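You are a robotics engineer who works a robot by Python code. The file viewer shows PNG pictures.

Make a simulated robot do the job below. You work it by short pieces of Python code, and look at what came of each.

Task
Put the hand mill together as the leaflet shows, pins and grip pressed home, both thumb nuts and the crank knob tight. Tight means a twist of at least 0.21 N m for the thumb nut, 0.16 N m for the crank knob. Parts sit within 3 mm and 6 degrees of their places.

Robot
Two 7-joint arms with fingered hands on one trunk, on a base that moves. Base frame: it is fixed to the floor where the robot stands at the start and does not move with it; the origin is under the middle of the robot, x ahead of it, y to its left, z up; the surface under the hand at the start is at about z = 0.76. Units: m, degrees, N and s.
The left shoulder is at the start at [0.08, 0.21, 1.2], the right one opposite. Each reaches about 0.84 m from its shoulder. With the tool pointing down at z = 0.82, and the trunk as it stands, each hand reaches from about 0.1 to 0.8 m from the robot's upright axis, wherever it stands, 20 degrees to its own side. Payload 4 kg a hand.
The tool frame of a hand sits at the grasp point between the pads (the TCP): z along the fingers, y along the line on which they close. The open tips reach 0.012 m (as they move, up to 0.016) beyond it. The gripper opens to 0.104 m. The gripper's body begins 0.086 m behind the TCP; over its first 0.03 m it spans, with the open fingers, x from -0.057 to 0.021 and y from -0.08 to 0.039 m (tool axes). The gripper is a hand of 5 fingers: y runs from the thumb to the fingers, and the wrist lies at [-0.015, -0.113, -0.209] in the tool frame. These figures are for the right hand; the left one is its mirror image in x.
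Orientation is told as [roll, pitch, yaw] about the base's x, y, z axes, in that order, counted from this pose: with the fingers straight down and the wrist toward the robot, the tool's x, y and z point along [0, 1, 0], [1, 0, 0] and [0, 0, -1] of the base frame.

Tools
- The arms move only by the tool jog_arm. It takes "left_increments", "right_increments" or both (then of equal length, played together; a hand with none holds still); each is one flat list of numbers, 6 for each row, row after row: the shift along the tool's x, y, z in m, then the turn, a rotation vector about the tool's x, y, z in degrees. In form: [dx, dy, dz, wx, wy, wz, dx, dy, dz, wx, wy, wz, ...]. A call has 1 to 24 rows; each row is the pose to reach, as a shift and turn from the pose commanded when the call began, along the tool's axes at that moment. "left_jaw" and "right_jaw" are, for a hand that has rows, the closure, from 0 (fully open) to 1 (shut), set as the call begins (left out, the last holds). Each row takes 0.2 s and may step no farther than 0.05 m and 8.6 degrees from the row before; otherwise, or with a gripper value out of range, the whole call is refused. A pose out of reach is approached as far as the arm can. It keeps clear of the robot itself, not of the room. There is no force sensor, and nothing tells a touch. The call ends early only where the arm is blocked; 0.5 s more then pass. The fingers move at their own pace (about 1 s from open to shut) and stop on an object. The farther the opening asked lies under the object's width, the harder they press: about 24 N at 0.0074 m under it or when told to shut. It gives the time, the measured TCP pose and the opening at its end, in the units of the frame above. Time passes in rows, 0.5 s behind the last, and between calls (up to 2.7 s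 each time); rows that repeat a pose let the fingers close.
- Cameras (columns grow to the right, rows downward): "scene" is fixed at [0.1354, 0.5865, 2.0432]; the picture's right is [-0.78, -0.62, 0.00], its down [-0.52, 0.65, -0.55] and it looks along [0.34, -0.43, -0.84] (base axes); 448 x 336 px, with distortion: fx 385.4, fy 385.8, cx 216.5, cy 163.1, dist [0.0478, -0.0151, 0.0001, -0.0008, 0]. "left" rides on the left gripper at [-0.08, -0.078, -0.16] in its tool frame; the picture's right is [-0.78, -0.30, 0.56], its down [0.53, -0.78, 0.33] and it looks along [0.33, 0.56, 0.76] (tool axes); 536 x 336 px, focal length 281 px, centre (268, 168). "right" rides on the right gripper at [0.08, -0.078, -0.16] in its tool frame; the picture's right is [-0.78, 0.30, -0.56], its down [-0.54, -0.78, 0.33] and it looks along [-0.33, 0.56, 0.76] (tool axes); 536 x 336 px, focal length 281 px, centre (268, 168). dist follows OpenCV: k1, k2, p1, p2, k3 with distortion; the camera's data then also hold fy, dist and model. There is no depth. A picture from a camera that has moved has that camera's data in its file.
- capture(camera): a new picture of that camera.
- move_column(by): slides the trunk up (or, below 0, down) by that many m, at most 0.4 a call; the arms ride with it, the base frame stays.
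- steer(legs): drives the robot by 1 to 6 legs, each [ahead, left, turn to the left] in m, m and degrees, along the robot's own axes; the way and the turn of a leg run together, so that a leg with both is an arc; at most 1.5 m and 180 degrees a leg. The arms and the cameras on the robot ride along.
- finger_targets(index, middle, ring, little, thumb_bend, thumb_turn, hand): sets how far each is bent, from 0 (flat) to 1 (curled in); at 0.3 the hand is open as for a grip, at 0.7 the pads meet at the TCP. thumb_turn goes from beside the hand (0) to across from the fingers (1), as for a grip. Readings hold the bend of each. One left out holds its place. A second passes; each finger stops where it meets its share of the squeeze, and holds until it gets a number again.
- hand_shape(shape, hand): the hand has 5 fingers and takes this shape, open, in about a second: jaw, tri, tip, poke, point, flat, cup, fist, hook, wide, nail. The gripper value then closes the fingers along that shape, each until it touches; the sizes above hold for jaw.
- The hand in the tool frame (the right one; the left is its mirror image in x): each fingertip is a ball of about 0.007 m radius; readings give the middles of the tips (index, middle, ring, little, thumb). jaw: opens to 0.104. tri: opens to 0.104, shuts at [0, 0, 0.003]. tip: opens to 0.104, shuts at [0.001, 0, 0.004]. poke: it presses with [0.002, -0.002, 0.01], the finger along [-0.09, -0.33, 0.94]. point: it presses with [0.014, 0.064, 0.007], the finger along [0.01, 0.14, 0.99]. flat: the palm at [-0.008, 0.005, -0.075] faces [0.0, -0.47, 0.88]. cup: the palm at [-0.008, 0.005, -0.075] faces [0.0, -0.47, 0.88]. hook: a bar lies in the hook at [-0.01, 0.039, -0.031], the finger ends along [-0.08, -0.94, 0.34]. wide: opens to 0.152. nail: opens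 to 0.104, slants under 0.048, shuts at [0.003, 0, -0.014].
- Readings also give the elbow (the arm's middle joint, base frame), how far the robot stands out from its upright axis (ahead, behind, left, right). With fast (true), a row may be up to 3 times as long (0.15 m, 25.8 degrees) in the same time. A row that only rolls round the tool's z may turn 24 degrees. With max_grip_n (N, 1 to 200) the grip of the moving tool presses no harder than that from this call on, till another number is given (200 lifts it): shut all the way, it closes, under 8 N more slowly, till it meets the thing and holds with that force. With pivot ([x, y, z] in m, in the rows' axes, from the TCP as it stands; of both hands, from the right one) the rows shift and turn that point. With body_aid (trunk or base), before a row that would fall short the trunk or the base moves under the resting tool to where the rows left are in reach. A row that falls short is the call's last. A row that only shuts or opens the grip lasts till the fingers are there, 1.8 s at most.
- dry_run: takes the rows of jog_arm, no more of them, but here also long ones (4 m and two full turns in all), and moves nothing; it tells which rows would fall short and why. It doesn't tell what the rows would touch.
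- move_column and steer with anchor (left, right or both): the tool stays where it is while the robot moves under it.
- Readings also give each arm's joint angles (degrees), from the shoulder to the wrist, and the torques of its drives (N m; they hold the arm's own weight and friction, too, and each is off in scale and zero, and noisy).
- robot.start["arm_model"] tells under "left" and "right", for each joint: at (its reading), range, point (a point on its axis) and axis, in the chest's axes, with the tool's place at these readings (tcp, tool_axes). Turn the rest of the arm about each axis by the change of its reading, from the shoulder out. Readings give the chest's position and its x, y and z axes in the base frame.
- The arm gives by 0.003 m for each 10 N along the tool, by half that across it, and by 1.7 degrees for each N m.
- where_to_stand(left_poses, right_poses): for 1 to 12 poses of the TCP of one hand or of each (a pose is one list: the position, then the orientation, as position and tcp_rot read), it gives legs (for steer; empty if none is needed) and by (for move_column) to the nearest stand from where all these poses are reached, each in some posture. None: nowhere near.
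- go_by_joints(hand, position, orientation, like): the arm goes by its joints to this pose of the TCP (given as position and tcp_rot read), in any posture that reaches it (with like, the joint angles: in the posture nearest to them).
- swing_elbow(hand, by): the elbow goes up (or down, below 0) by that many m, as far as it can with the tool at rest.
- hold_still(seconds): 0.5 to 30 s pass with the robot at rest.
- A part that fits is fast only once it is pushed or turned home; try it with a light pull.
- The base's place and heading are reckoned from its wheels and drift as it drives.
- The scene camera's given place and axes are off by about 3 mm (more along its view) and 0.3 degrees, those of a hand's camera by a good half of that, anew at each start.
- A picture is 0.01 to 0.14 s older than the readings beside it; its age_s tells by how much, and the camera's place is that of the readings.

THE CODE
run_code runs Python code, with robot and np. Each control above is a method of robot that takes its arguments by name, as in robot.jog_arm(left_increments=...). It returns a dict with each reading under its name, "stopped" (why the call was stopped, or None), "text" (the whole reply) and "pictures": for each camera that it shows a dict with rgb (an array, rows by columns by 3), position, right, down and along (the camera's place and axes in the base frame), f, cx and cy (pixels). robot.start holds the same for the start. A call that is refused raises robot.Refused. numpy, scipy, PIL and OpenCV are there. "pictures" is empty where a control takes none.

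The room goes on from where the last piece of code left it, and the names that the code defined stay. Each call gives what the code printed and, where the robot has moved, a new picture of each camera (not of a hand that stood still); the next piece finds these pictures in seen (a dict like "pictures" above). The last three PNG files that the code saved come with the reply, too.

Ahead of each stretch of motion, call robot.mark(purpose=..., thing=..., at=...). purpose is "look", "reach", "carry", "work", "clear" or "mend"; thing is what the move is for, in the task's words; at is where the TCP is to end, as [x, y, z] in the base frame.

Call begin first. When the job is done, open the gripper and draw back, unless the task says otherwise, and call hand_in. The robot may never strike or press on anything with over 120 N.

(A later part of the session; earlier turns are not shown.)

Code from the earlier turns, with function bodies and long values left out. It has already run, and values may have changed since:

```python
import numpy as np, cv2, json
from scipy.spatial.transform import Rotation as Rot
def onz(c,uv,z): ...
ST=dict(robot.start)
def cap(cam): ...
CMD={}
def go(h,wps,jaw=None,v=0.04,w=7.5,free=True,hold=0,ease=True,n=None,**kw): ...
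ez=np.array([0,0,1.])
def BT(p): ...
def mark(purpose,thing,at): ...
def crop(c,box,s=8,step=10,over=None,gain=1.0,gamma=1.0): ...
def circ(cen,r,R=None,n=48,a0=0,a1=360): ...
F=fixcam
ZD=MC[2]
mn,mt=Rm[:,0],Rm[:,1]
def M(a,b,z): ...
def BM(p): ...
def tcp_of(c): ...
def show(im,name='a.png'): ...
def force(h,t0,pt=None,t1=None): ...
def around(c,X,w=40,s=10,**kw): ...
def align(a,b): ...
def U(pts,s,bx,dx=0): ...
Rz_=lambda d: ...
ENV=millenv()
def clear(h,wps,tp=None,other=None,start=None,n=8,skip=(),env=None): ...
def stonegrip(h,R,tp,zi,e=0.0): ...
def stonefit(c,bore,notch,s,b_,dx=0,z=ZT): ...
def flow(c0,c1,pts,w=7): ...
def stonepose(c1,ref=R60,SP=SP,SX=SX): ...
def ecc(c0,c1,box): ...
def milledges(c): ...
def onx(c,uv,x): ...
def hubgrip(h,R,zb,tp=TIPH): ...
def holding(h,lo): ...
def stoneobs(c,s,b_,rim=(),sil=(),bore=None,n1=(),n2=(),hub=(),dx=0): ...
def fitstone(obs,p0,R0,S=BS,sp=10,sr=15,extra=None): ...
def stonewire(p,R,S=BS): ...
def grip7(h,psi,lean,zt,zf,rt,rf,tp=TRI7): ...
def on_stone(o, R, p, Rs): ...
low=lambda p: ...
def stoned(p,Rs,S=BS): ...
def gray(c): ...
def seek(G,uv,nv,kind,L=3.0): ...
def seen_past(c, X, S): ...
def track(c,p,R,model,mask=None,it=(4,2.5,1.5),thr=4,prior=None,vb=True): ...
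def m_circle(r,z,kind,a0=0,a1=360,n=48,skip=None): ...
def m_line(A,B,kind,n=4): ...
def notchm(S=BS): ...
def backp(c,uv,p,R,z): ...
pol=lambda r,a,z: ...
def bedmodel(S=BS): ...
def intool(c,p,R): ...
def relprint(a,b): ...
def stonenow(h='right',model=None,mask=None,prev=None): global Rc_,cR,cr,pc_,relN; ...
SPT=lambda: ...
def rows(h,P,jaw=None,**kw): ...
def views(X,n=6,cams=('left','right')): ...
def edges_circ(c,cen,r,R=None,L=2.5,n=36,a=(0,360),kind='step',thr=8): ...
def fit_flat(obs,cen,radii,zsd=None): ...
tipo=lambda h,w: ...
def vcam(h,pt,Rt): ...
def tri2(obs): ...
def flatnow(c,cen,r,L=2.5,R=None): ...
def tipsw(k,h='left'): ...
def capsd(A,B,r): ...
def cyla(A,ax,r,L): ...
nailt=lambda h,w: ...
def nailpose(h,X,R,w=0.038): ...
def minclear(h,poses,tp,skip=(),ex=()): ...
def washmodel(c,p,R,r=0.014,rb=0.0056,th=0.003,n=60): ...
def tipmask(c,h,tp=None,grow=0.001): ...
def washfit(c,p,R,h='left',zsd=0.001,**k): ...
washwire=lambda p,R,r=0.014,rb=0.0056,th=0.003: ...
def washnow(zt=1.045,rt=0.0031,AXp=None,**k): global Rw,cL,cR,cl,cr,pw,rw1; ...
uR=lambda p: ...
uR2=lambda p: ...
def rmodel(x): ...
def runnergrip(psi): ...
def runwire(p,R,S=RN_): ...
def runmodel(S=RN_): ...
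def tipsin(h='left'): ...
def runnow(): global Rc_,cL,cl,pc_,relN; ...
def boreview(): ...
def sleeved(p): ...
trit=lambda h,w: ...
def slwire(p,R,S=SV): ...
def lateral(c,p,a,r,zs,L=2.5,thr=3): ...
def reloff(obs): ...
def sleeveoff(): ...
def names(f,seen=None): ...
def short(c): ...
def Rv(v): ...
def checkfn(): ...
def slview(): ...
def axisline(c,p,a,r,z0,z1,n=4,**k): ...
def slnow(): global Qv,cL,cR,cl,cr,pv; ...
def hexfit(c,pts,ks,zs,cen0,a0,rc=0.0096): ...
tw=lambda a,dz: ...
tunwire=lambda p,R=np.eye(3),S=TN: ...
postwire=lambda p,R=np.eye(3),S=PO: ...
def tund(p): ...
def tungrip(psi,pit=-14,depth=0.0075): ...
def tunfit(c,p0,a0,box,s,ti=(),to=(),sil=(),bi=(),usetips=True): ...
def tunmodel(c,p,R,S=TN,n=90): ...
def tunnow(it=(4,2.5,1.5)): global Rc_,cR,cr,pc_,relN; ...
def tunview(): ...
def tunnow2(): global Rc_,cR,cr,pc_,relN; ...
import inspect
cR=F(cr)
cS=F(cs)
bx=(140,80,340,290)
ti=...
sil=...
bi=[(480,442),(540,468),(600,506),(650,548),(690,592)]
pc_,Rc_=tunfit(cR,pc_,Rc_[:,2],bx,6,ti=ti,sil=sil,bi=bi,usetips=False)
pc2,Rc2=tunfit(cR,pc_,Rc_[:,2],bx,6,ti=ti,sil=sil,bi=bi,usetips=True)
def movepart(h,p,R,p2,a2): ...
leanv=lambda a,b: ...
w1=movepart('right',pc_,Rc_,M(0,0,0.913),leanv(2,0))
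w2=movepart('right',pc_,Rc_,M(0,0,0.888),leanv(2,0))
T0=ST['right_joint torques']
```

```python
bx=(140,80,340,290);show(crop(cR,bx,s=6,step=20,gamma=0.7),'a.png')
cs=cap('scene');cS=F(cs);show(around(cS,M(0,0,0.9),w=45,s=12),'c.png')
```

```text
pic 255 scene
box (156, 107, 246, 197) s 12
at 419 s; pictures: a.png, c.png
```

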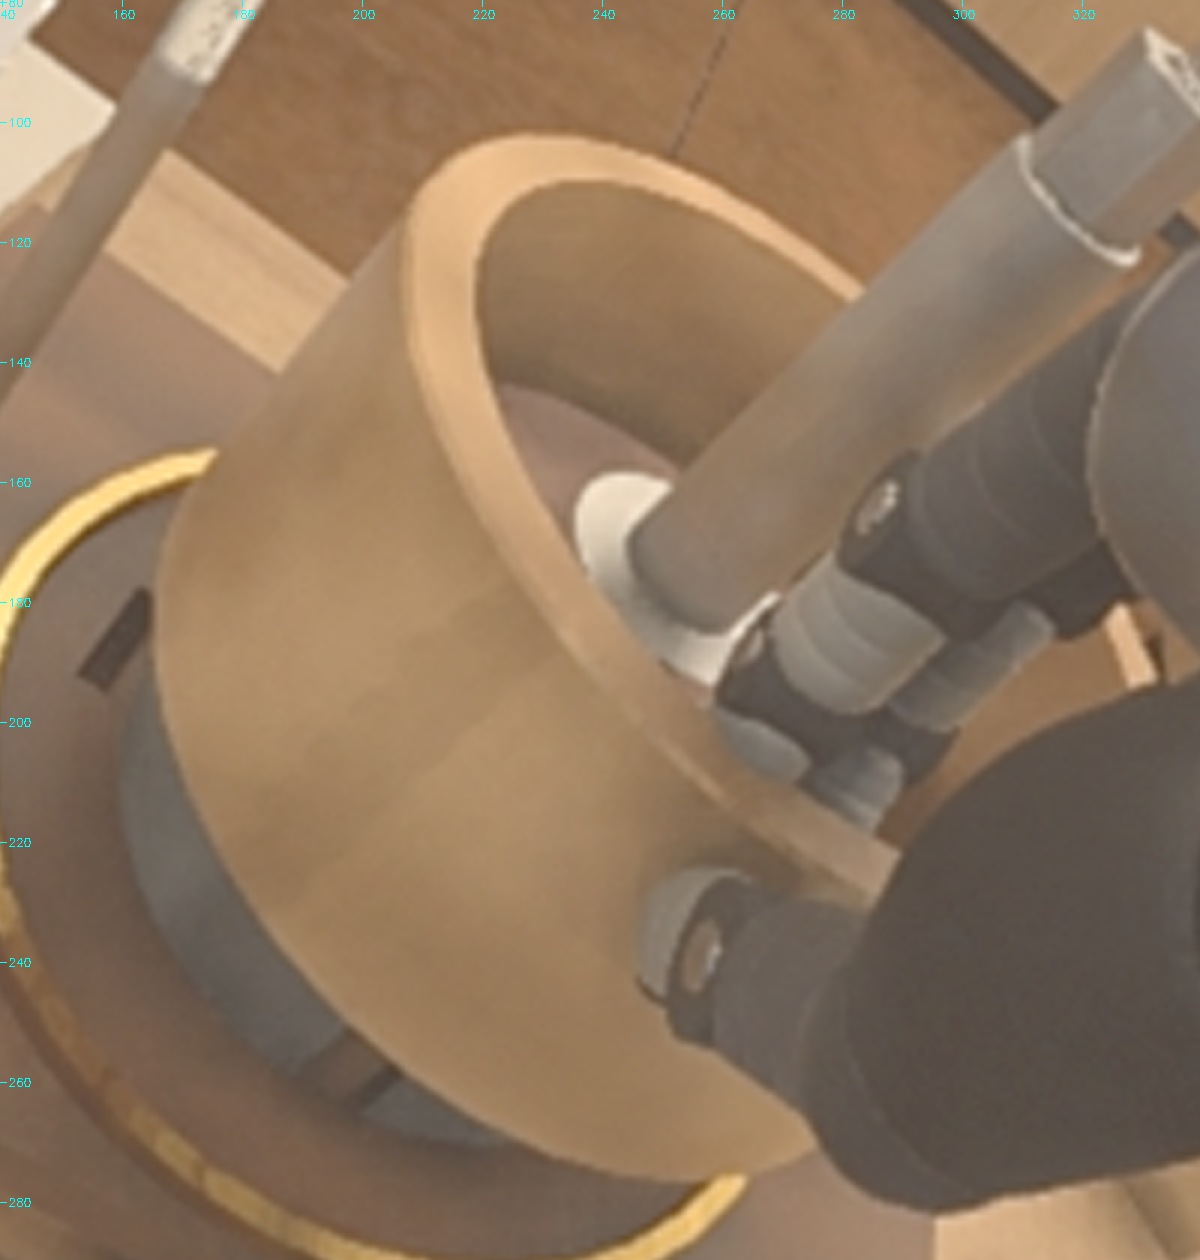

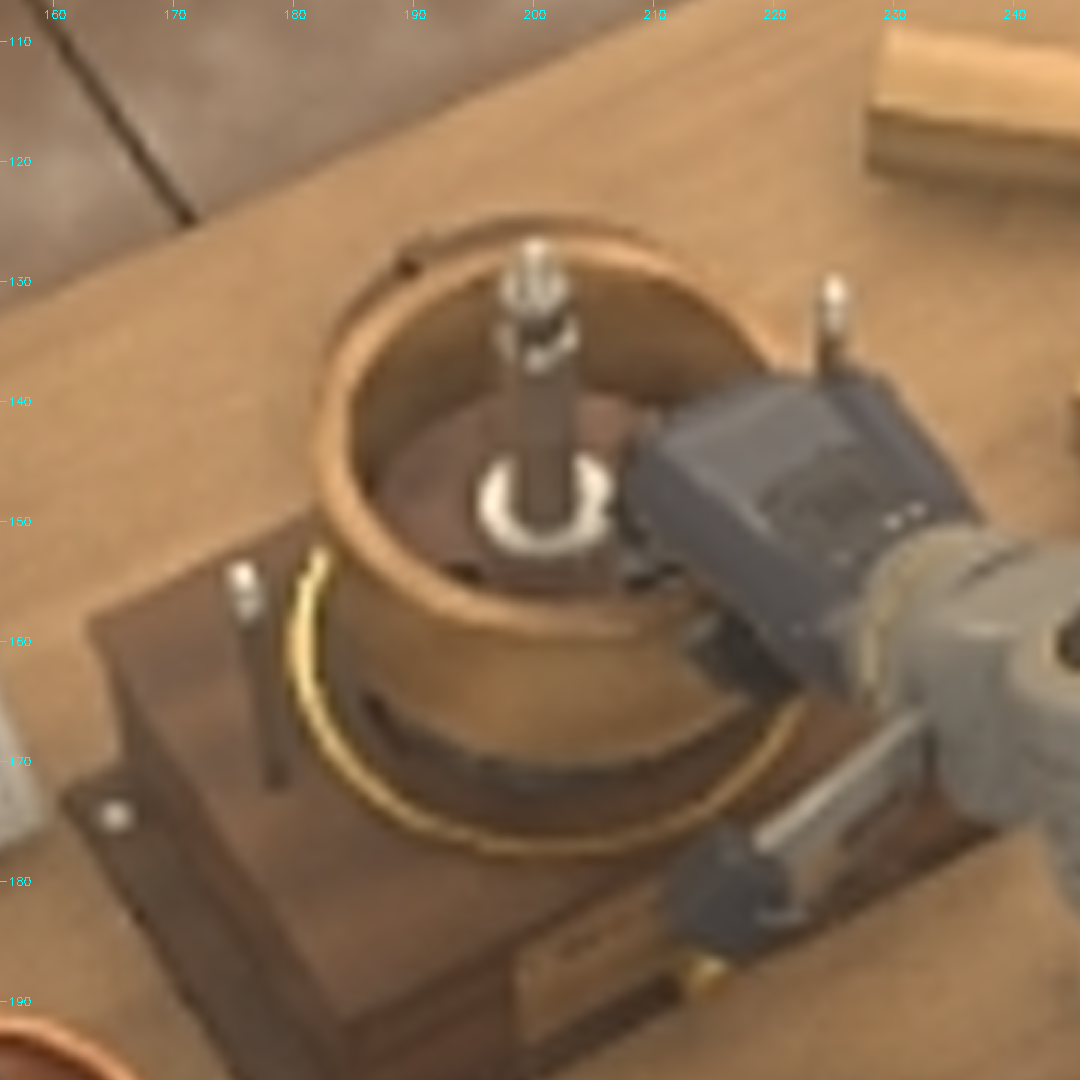

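```python
ti=[(476,290),(488,230),(530,190),(600,180),(680,200),(760,245),(835,303),(490,380),(530,470),(600,590),(670,672),(1103,625),(1128,680),(880,845)]
sil=[(395,232),(340,293),(280,373),(215,457),(170,530),(155,630),(175,750),(230,875),(310,985),(420,1085),(540,1152),(660,1180),(750,1174),(810,1155)]
pc_,Rc_=tunfit(cR,pc_,Rc_[:,2],bx,6,ti=ti,sil=sil,usetips=True);print(BM(pc_))
relN=intool(cR,pc_,Rc_);print(relN[0])
for uv in U([(80,675),(103,693),(140,590),(152,600)],6,bx): print(BM(onz(cR,uv,ZD)).round(4),BM(onz(cR,uv,ZD+0.014)).round(4))
for uv in U([(400,750),(375,700),(405,268)],12,(156,107,246,197)): print('s',BM(onz(cS,uv,ZD)).round(4),BM(onz(cS,uv,ZD+0.014)).round(4))
show(crop(cR,(120,80,340,300),s=5.5,step=20,gamma=0.7,over=tunwire(pc_,Rc_)+[(circ(M(0,0,0.909),0.0545),(255,0,0)),(circ(M(0,0,ZD),0.0635),(255,0,255))]),'a.png')
show(around(cS,M(0,0,0.9),w=45,s=12,over=tunwire(pc_,Rc_)[:4]+[(circ(M(0,0,ZD),0.0635),(255,0,255))]),'c.png')
```

```text
rms 0.74 sd [0.36 0.27 0.27 0.19 0.18] T [0.6297 0.2324 0.8884] lean [ 2.  -1.2] tips r [58.9 59.  75.7] z [56.4 57.4 49.4]
[ 0.0009 -0.0083  0.8884]
[-0.0055  0.0382  0.0786]
[-0.0117  0.0608  0.8535] [-0.0243  0.0611  0.8675]
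[-0.0123  0.0564  0.8535] [-0.0248  0.057   0.8675]
[0.0108 0.0611 0.8535] [-0.0033  0.0614  0.8675]
[0.0104 0.0586 0.8535] [-0.0037  0.059   0.8675]
s [-0.0098  0.0605  0.8535] [-0.018   0.064   0.8675]
s [0.0099 0.0583 0.8535] [0.0015 0.0619 0.8675]
s [ 0.1516 -0.0307  0.8535] [ 0.1415 -0.0261  0.8675]
box (156, 107, 246, 197) s 12
at 419 s; pictures: a.png, c.png
```

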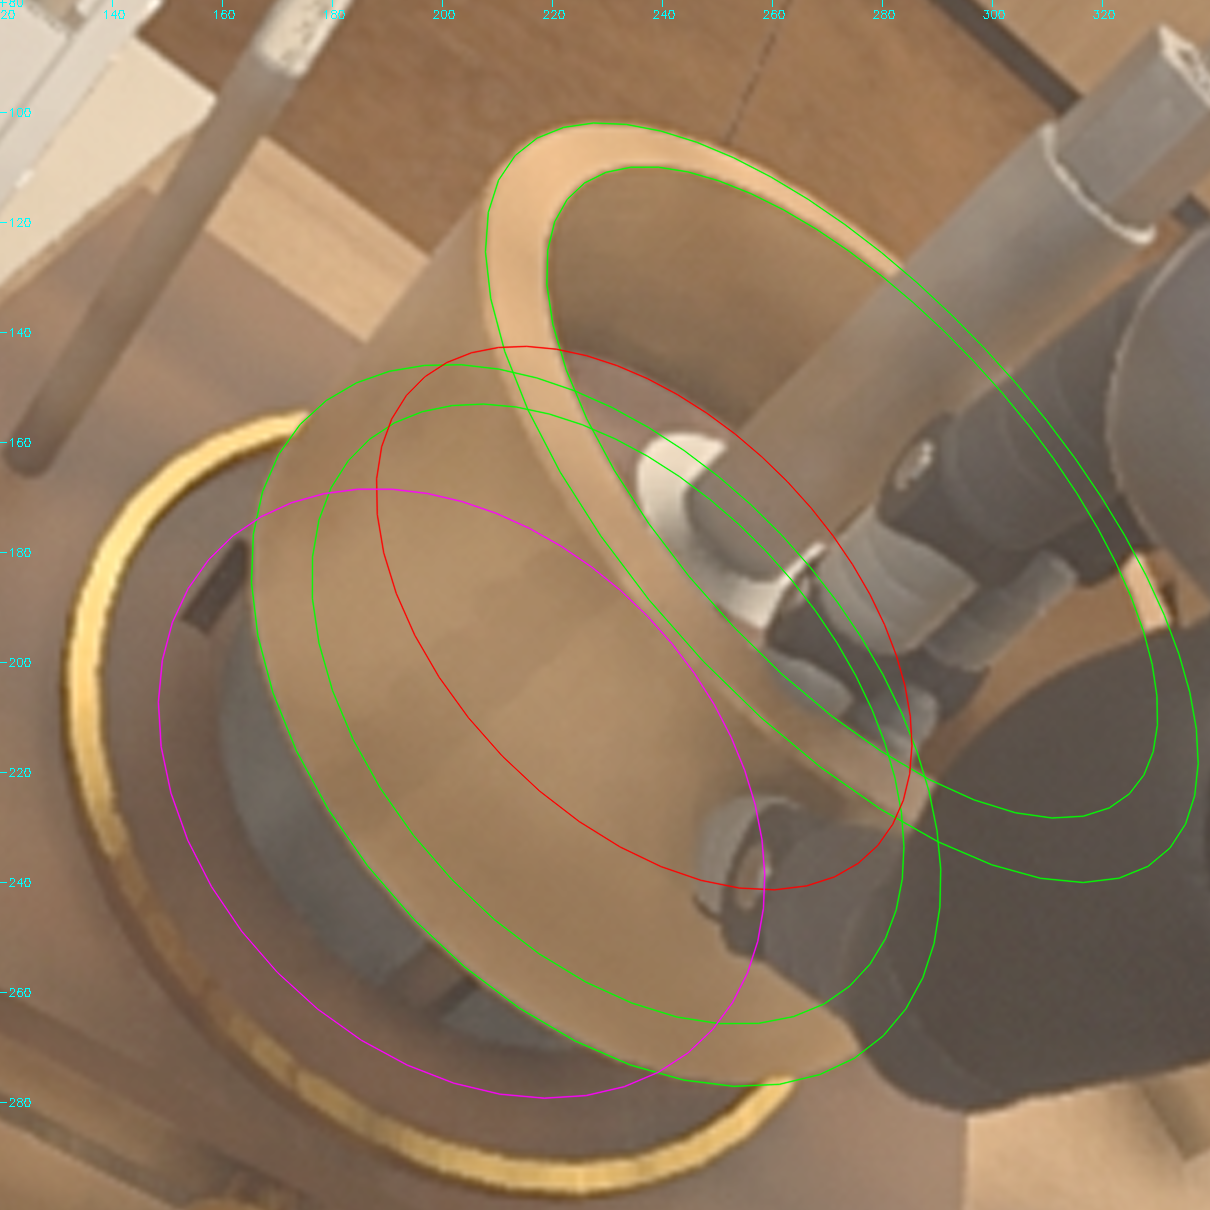

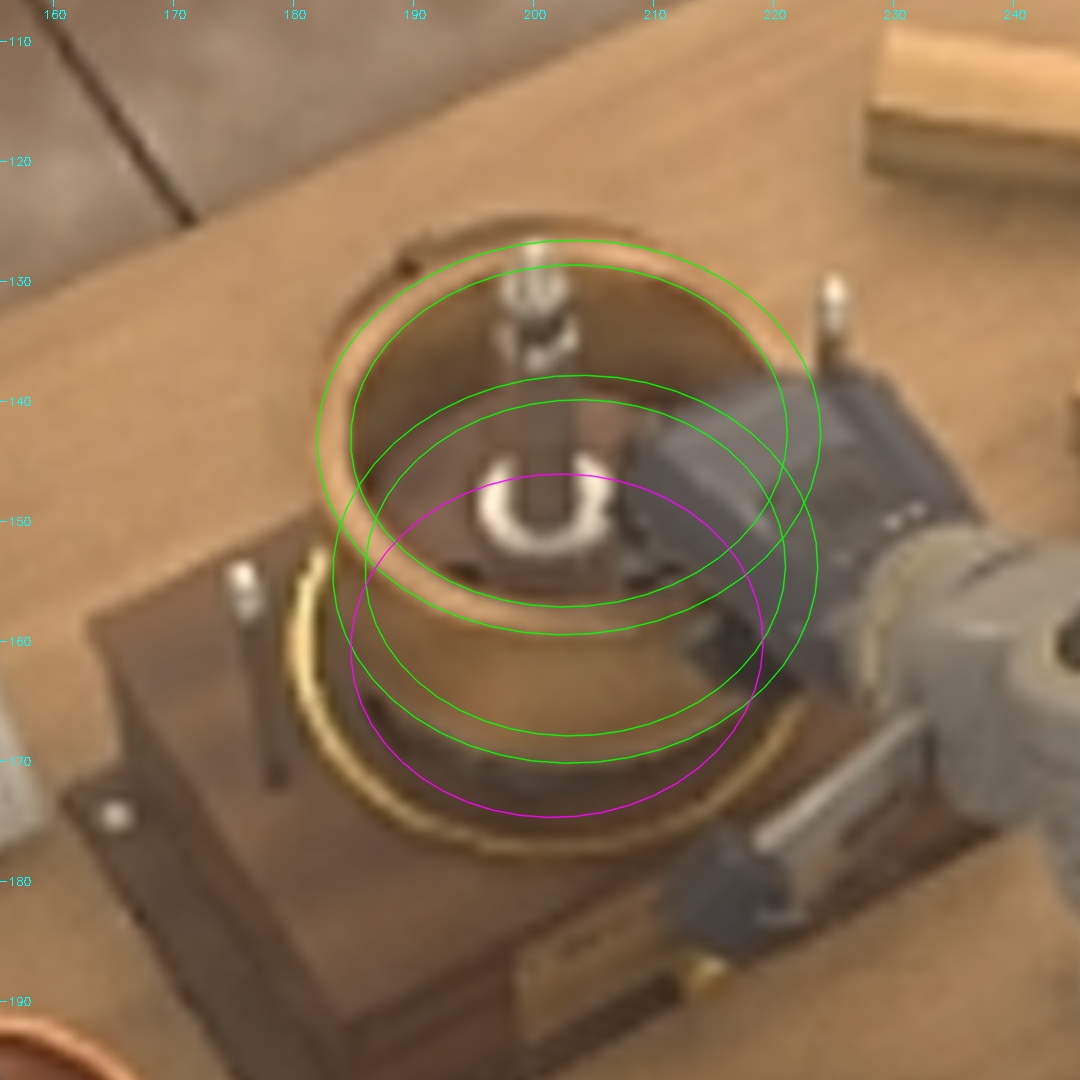

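```python
w2=movepart('right',pc_,Rc_,M(0,0,0.866),leanv(2.5,0.5))
print(BT(w2[0]))
clear('right',[w2],tp=np.array(ST['right_fingertips']))
T0=ST['right_joint torques']
mark('carry','tun',w2[0])
r=go('right',[w2+(0.006,)],hold=1)
print(force('right',T0))
cr=cap('right');cR=F(cr);pt,Rt=tcp_of(cR);pc_,Rc_=pt+Rt@relN[0],Rt@relN[1];print(BM(pc_))
show(crop(cR,bx,s=6,step=20,gamma=0.7,over=[w[::6] for w in []]+tunwire(pc_,Rc_)[1:3]),'a.png')
```

```text
[0.5636 0.2436 0.928 ]
right {'runner': (12, np.float64(1.0), 19), 'sleeve': (26, np.float64(1.0), 25)}
right T [0.5648 0.2435 0.9252] w 0.0048 err mm [ 1.2 -0.1 -2.8] deg [-0.2  0.  -0.4] t 420.8
(array([-2.6,  0.1,  2. ]), array([-0.2, -1. ,  0.4, -0.1, -0. , -0. , -0. ]))
pic 256 right
[0.0007 0.0003 0.8662]
at 421 s; pictures: scene, right, a.png
```

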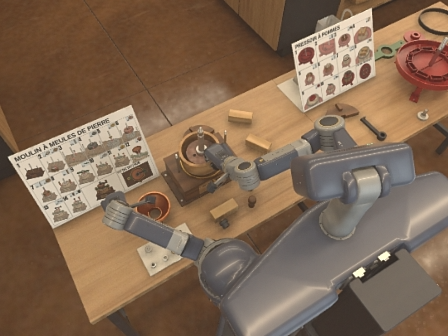

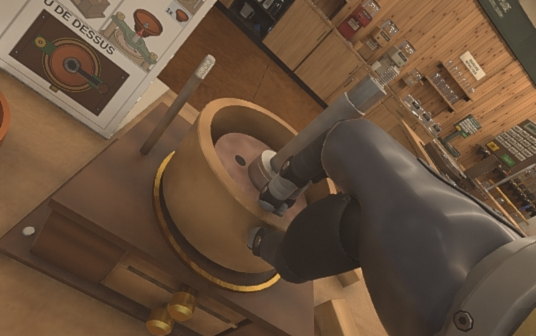

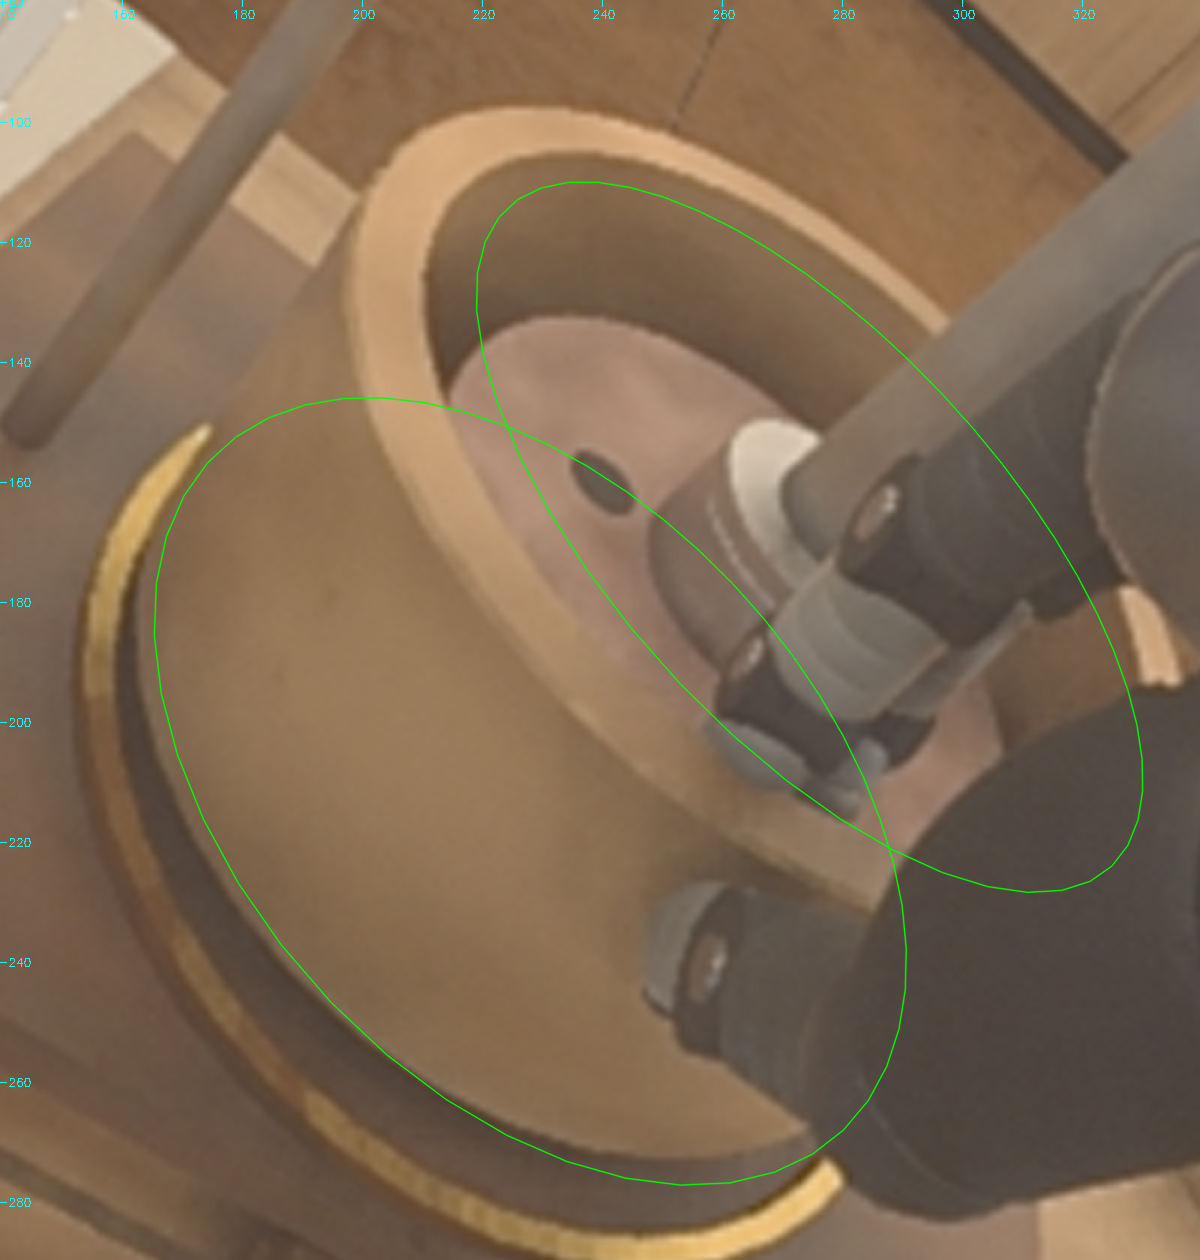

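```python
ti=[(423,280),(436,215),(480,168),(560,151),(640,160),(720,190),(800,236),(880,295),(930,338),(445,400),(500,510),(580,610),(660,695),(705,735),(1118,600),(1143,680),(870,840)]
sil=[(355,205),(312,270),(210,428),(160,510),(135,620),(150,740),(205,865),(290,975),(400,1070),(530,1135),(660,1158),(750,1150),(805,1132)]
pc_,Rc_=tunfit(cR,pc_,Rc_[:,2],bx,6,ti=ti,sil=sil,usetips=True);print(BM(pc_))
relN=intool(cR,pc_,Rc_);print(relN[0])
cs=cap('scene');cS=F(cs)
RG=[(circ(M(0,0,ZD+0.004),0.076),(255,0,0)),(circ(M(0,0,ZD+0.004),0.0803),(255,0,0))]
show(crop(cR,(120,80,340,300),s=5.5,step=20,gamma=0.7,over=tunwire(pc_,Rc_)[:3]+RG),'a.png')
show(around(cS,M(0,0,0.9),w=45,s=12,over=tunwire(pc_,Rc_)[:3]),'c.png')
```

```text
rms 0.84 sd [0.35 0.27 0.25 0.17 0.19] T [0.6306 0.2439 0.8695] lean [-0.4  3.8] tips r [58.1 57.6 74.9] z [55.8 55.9 49.7]
[0.0019 0.0032 0.8695]
[-0.0028  0.0407  0.0761]
pic 257 scene
box (156, 107, 246, 197) s 12
at 421 s; pictures: a.png, c.png
```

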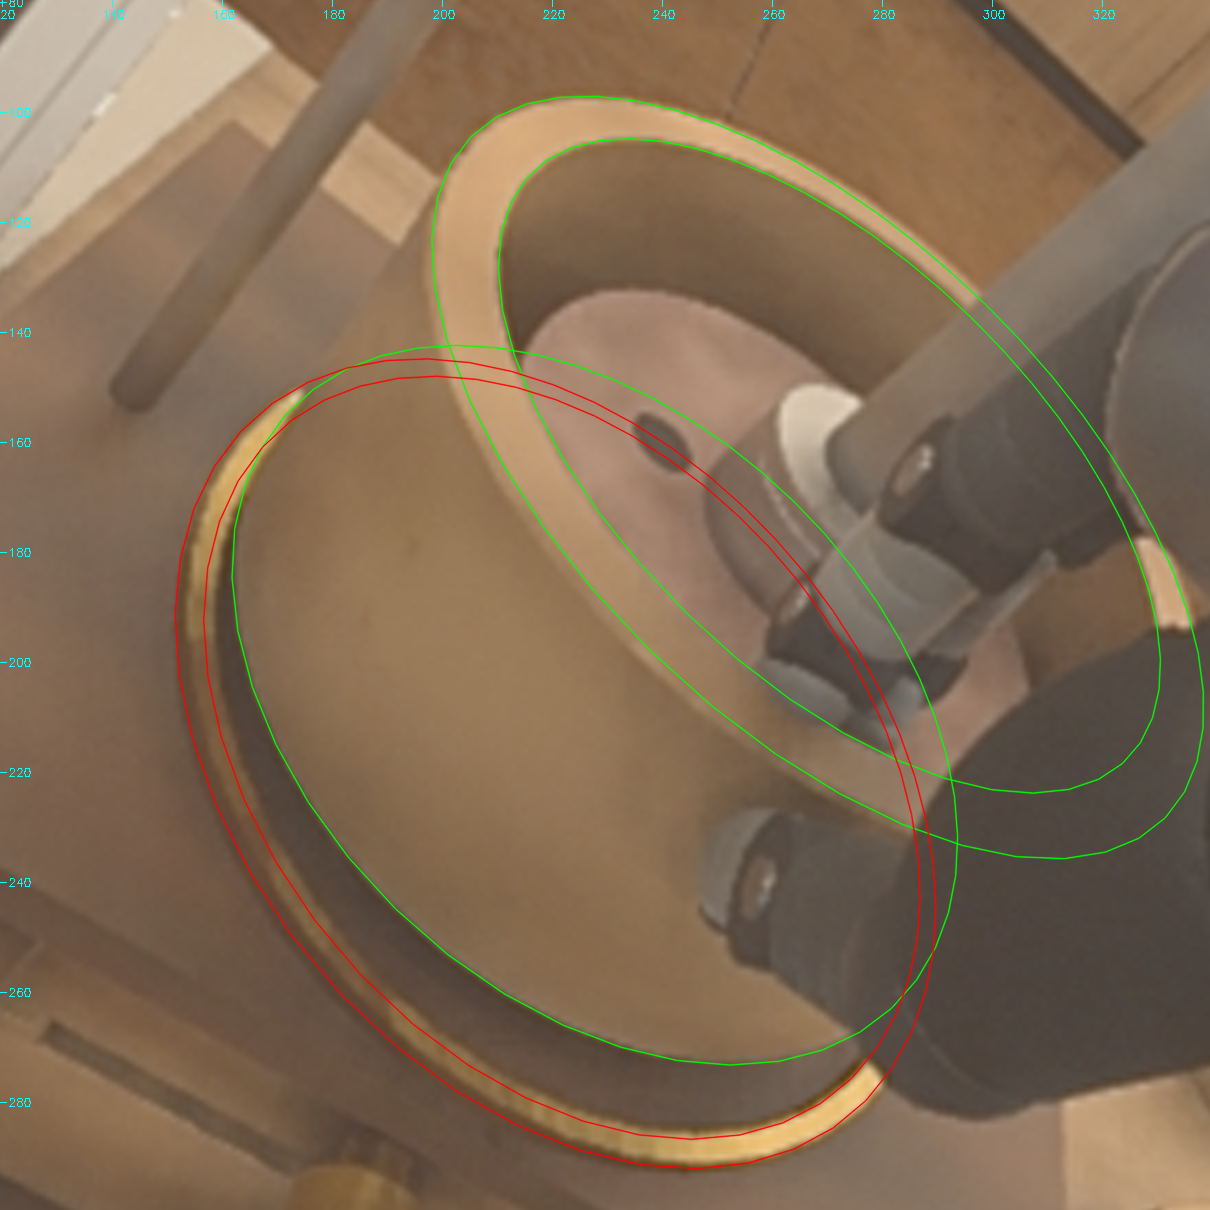

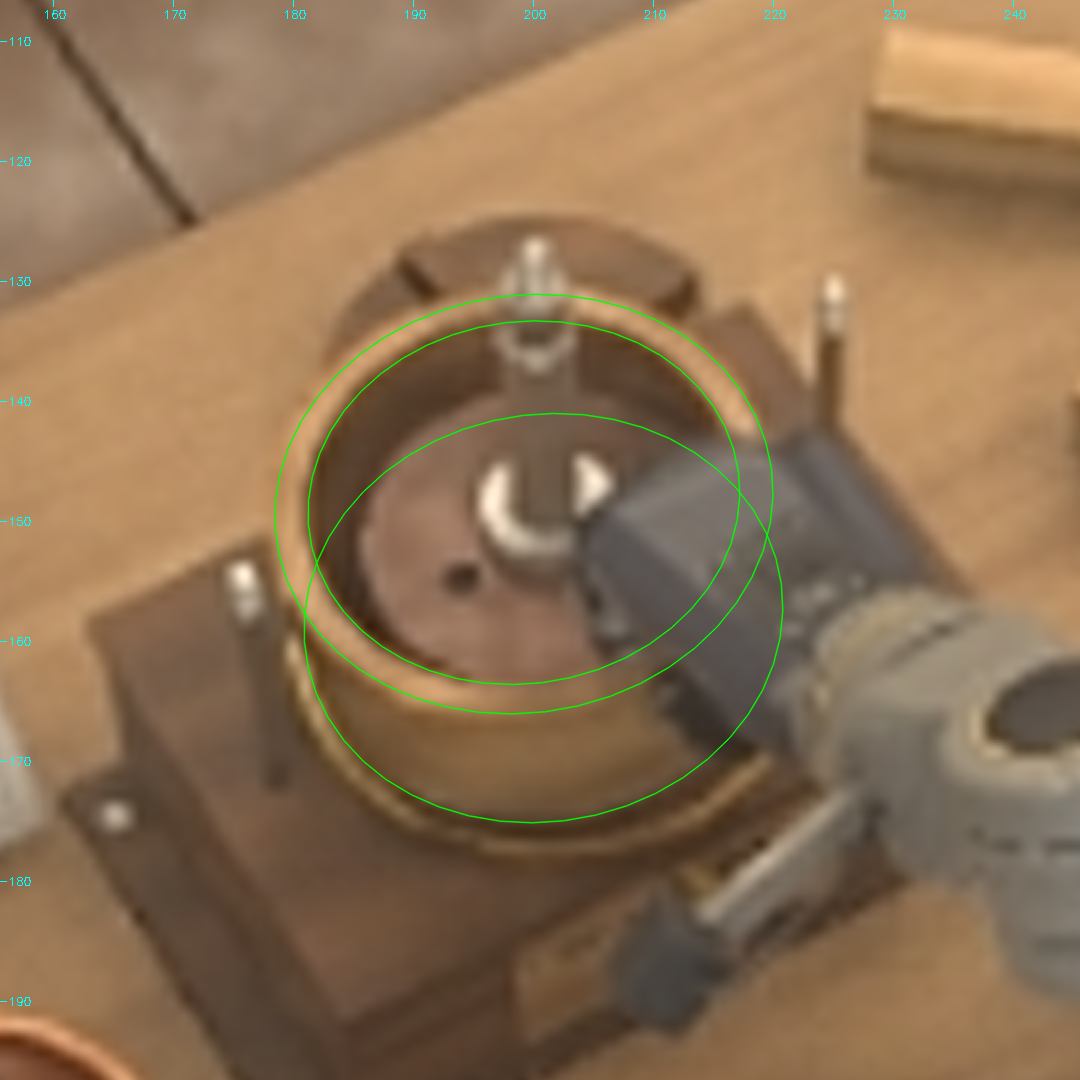

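```python
w2=movepart('right',pc_,Rc_,M(0.0003,0.0003,0.857),leanv(2.0,2.0))
print(BT(w2[0]))
clear('right',[w2],tp=np.array(ST['right_fingertips']))
T0=ST['right_joint torques']
mark('carry','tun',w2[0])
r=go('right',[w2+(0.004,)],hold=1)
print(force('right',T0))
cr=cap('right');cR=F(cr);pt,Rt=tcp_of(cR);pc_,Rc_=pt+Rt@relN[0],Rt@relN[1];print(BM(pc_))
show(crop(cR,bx,s=6,step=20,gamma=0.7,over=tunwire(M(0,0,ZD))[1:3]),'a.png')
```

```text
[0.5646 0.2389 0.9176]
right {'runner': (1, np.float64(1.0), 19), 'sleeve': (21, np.float64(1.0), 25)}
right T [0.5651 0.2388 0.9176] w 0.0049 err mm [ 0.4 -0.1 -0. ] deg [-0.3 -0.2  0.2] t 421.9
(array([ 1.6, -0.6, -5.8]), array([ 0.1,  1.1, -0.1, -0. ,  0.1,  0. ,  0. ]))
pic 258 right
[-0.0001  0.0006  0.8594]
at 422 s; pictures: scene, right, a.png
```

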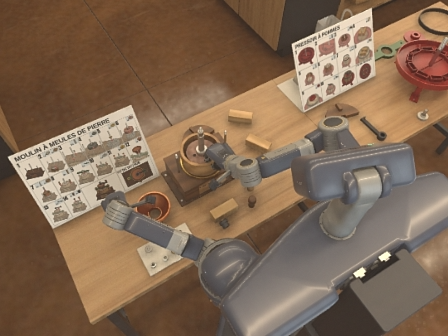

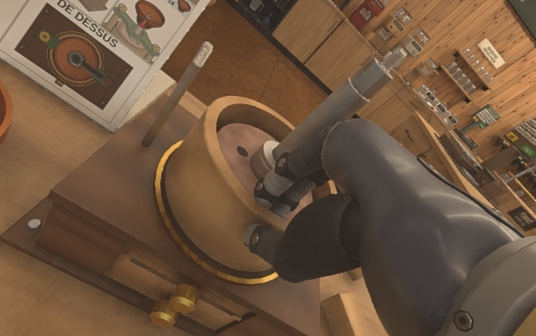

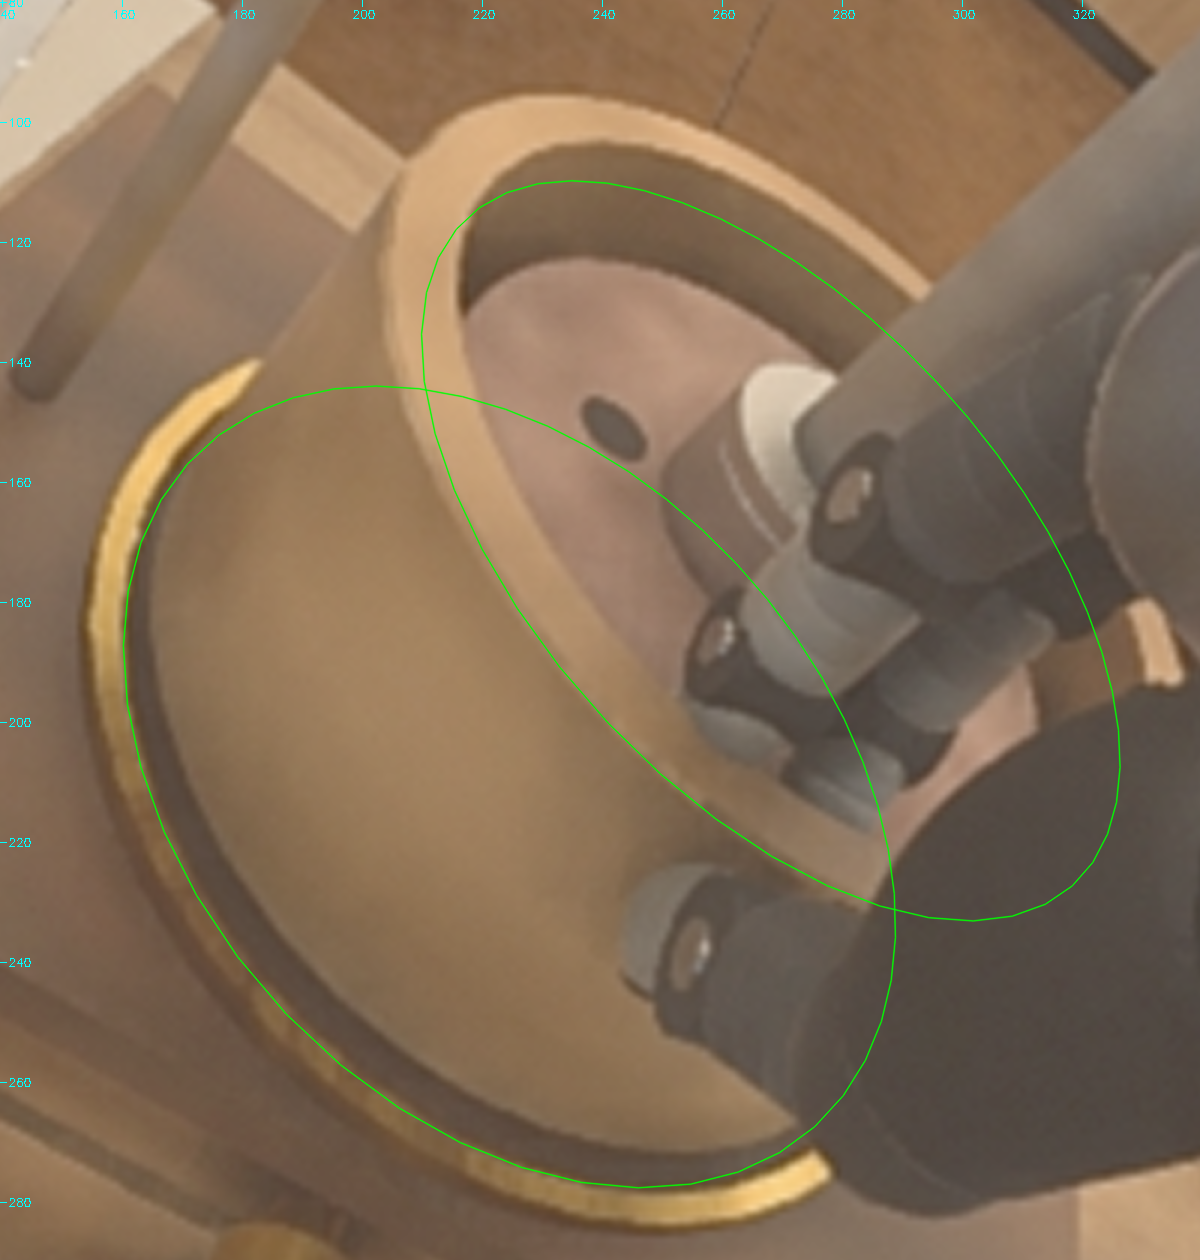

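```python
ti=[(460,275),(470,210),(510,162),(590,141),(680,155),(760,192),(840,245),(912,300),(473,380),(520,500),(590,610),(660,695),(1128,605),(1146,680),(885,840)]
sil=[(400,165),(355,235),(262,358),(190,462),(152,570),(156,690),(205,835),(290,960),(400,1060),(530,1128),(660,1152),(740,1146),(785,1132)]
pc_,Rc_=tunfit(cR,pc_,Rc_[:,2],bx,6,ti=ti,sil=sil,usetips=True);print(BM(pc_))
relN=intool(cR,pc_,Rc_);print(relN[0])
cs=cap('scene');cS=F(cs)
for a in range(0,360,45):
    q=pc_+0.068*(Rc_@Rz_(a)@mn);print(a,BM(q).round(4))
show(crop(cR,(120,80,340,300),s=5.5,step=20,gamma=0.7,over=tunwire(pc_,Rc_)[:3]+RG),'a.png')
show(around(cS,M(0,0,0.9),w=45,s=12,over=tunwire(pc_,Rc_)[:3]),'c.png')
```

```text
rms 1.11 sd [0.35 0.28 0.27 0.18 0.19] T [0.6303 0.2412 0.8606] lean [ 0.3 -0.1] tips r [57.9 57.9 74.9] z [55.9 56.1 51.3]
[0.0016 0.0005 0.8606]
[-0.003   0.0427  0.0755]
pic 259 scene
0 [0.0696 0.0005 0.8602]
45 [0.0497 0.0486 0.8604]
90 [0.0016 0.0685 0.8607]
135 [-0.0464  0.0486  0.861 ]
180 [-0.0664  0.0005  0.861 ]
225 [-0.0464 -0.0476  0.8608]
270 [ 0.0016 -0.0675  0.8605]
315 [ 0.0497 -0.0476  0.8603]
box (156, 107, 246, 197) s 12
at 422 s; pictures: a.png, c.png
```

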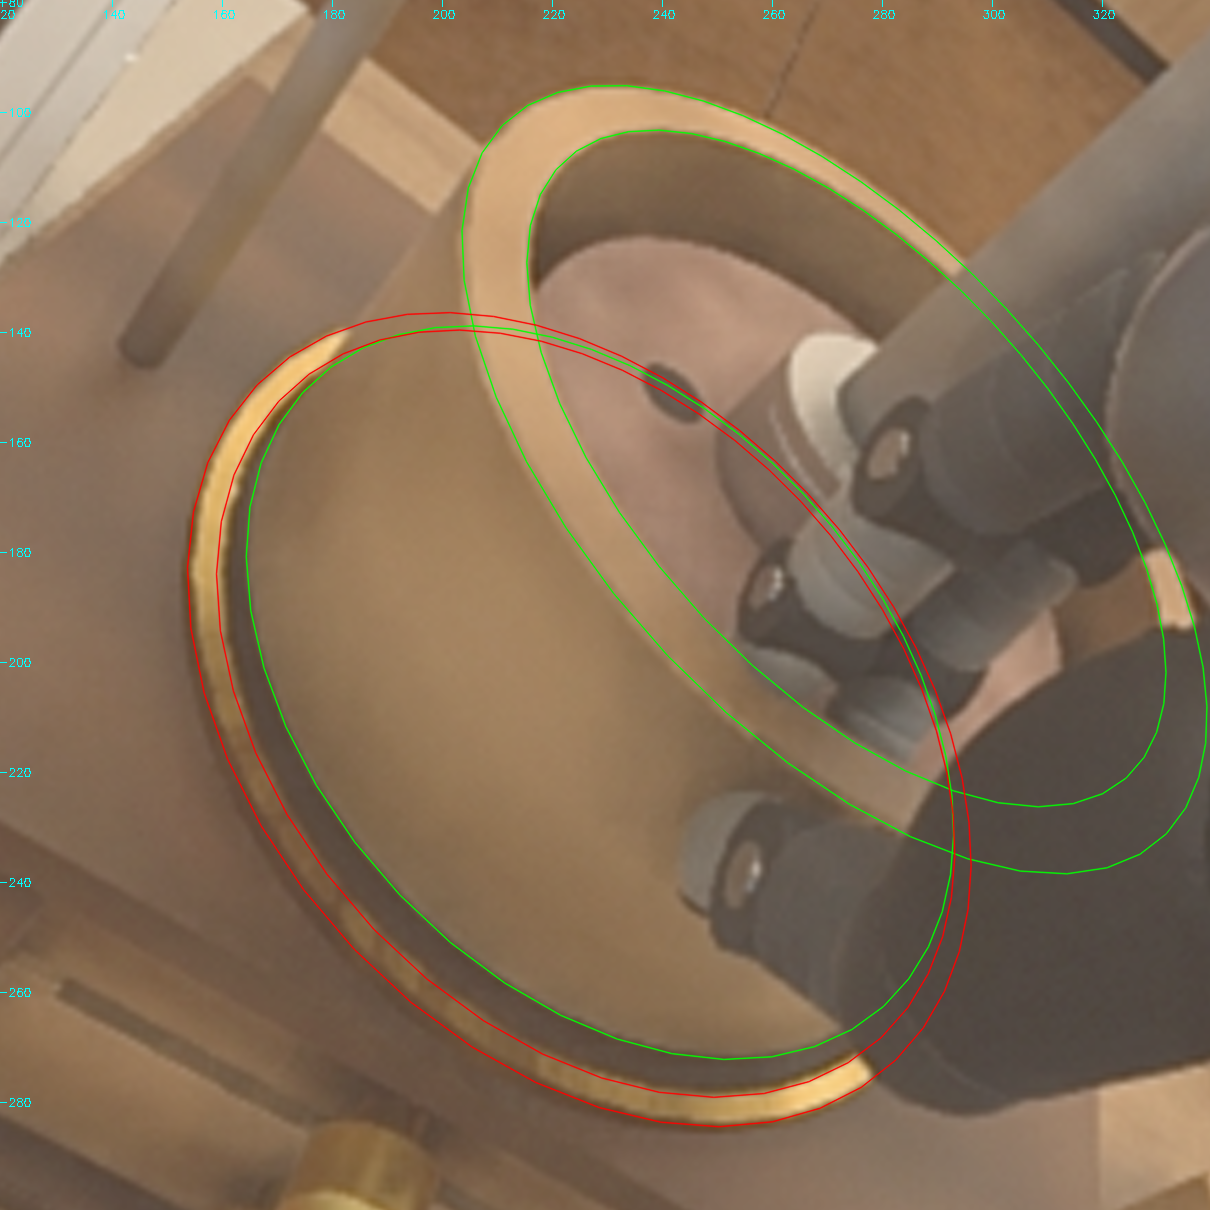

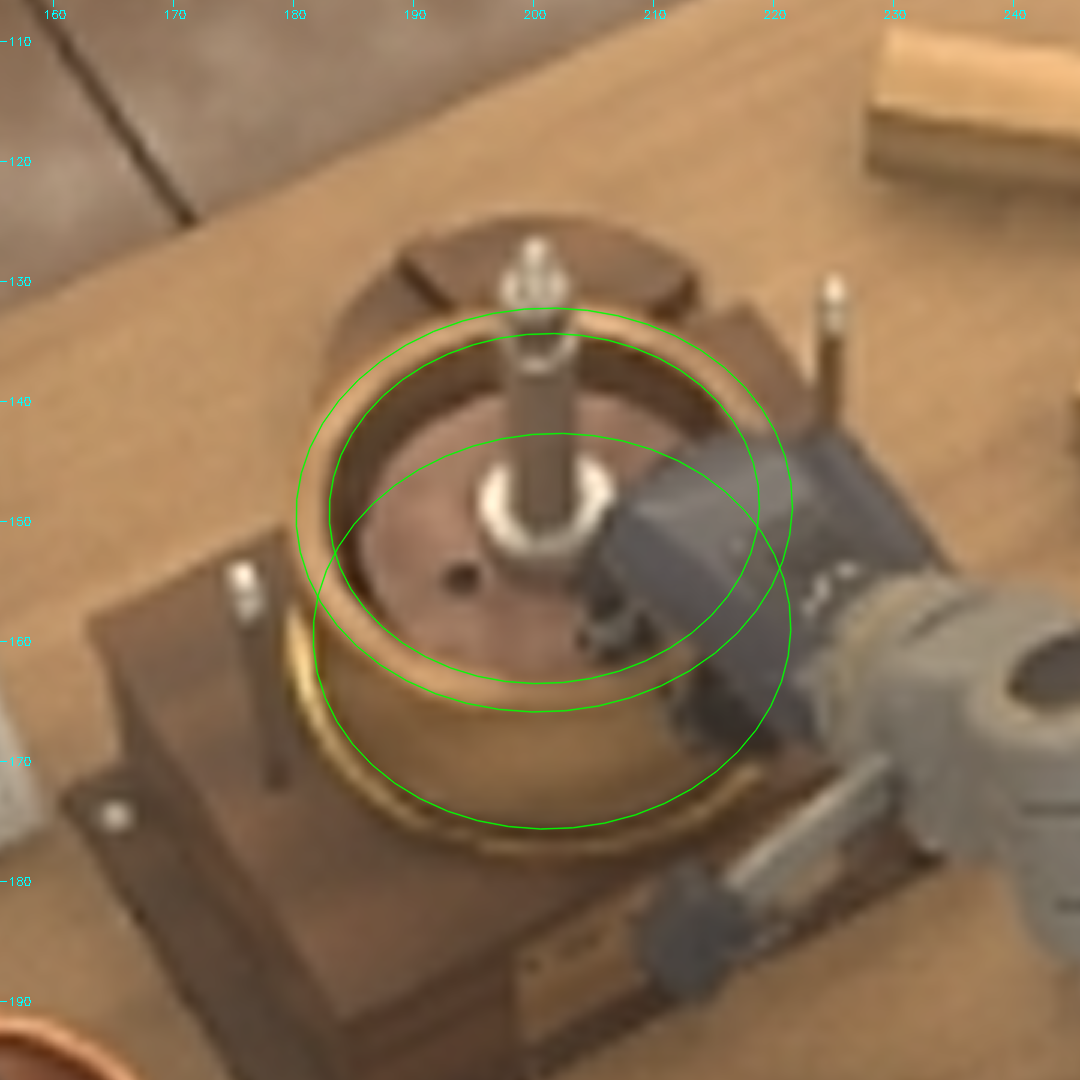

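```python
p,R=CMD['right'];Q=Rot.from_rotvec(np.radians(2.0)*mt).as_matrix()
print(Q@mn)
w2=(p-0.003*mn+0.0005*mt-0.0005*ez,Q@R)
mark('carry','tun',w2[0])
r=go('right',[w2+(0.002,)],hold=1)
print(force('right',T0))
cr=cap('right');cR=F(cr);pt,Rt=tcp_of(cR);pc_,Rc_=pt+Rt@relN[0],Rt@relN[1];print(BM(pc_))
show(crop(cR,bx,s=6,step=20,gamma=0.7,over=tunwire(M(0,0,ZD))[1:3]),'a.png')
```

```text
[ 0.94   -0.3394 -0.0349]
right T [0.5618 0.2387 0.915 ] w 0.0047 err mm [ 0.2 -0.6 -1.8] deg [-0.  -0.1  0.1] t 423.0
(array([ 0.4,  0.3, -1.5]), array([-0.6, -0.1, -0.6,  0.1, -0.1, -0. , -0. ]))
pic 260 right
[-0.0033  0.0011  0.8562]
at 423 s; pictures: scene, right, a.png
```

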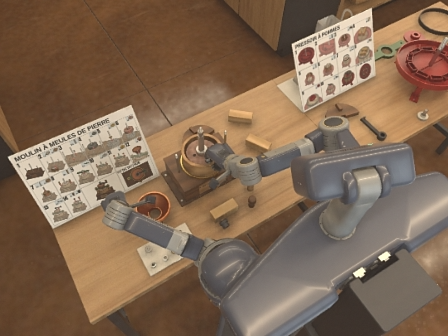

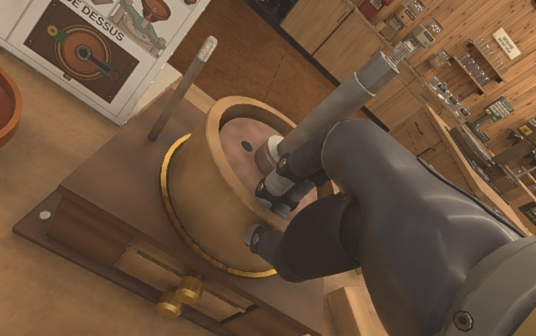

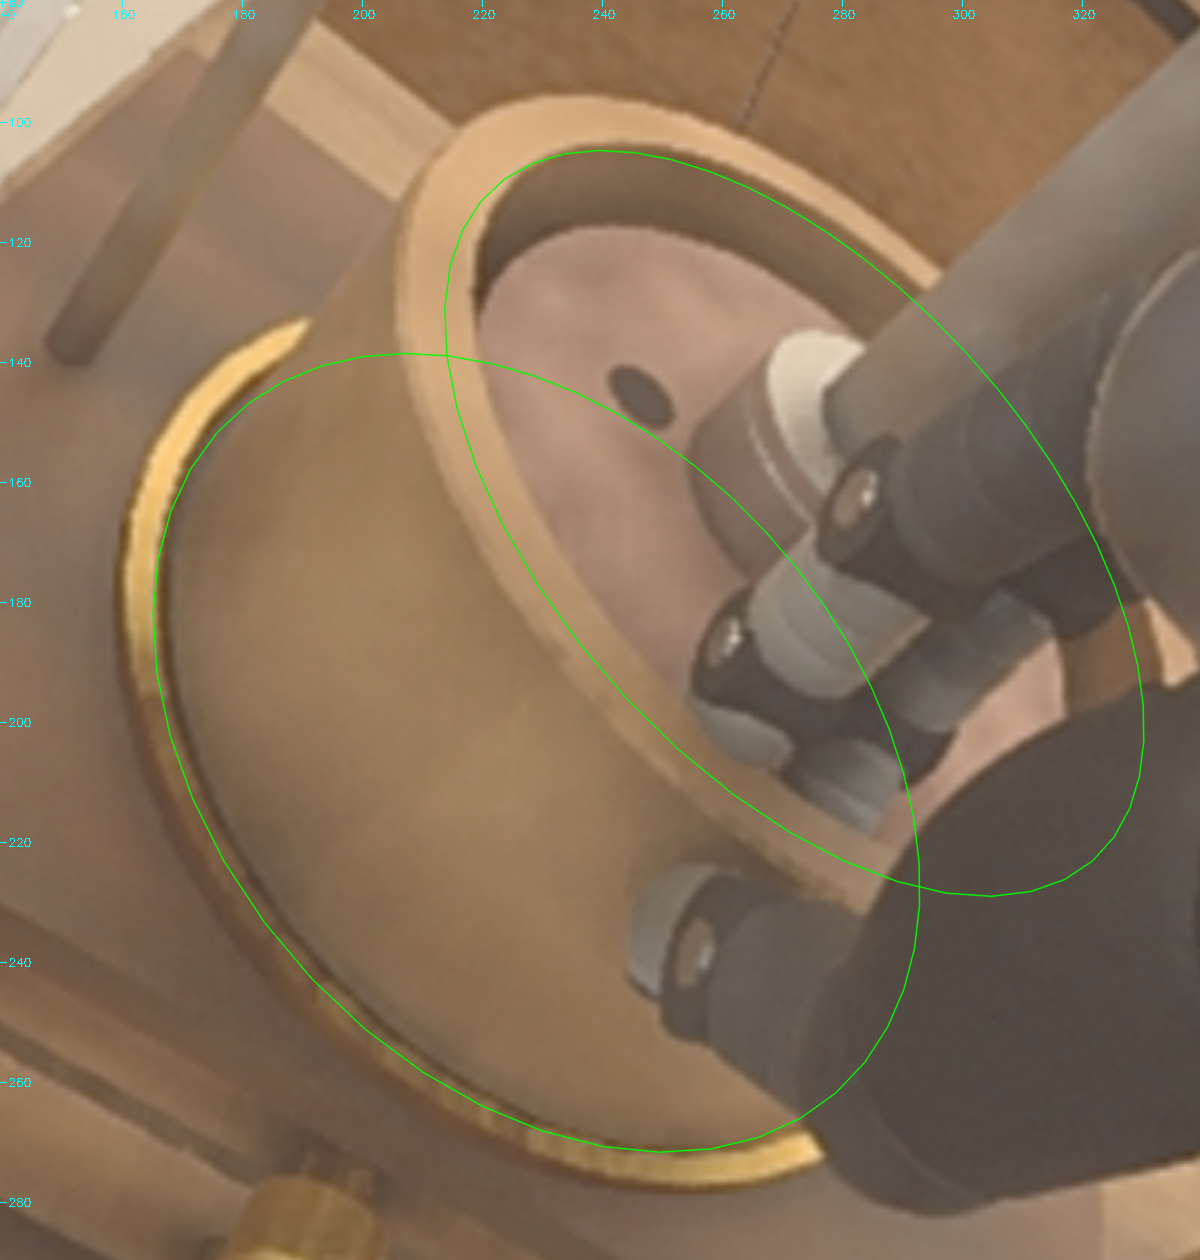

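```python
ti=[(473,275),(483,210),(525,163),(600,142),(690,154),(770,190),(850,240),(922,293),(485,380),(530,495),(600,610),(670,695),(1145,607),(1166,680),(885,842)]
sil=[(415,180),(392,205),(310,318),(205,462),(174,570),(178,690),(222,830),(300,950),(410,1050),(540,1118),(660,1146),(740,1144),(795,1126)]
pc_,Rc_=tunfit(cR,pc_,Rc_[:,2],bx,6,ti=ti,sil=sil,usetips=True);print(BM(pc_))
relN=intool(cR,pc_,Rc_);print(relN[0])
show(crop(cR,(120,80,340,300),s=5.5,step=20,gamma=0.7,over=tunwire(pc_,Rc_)[:3]+RG),'a.png')
```

```text
rms 1.0 sd [0.35 0.28 0.28 0.19 0.2 ] T [0.6273 0.2395 0.8571] lean [1.5 0.1] tips r [59.7 58.  75.7] z [54.9 56.1 51.3]
[-0.0015 -0.0011  0.8571]
[-0.0054  0.0446  0.0751]
at 423 s; pictures: a.png
```

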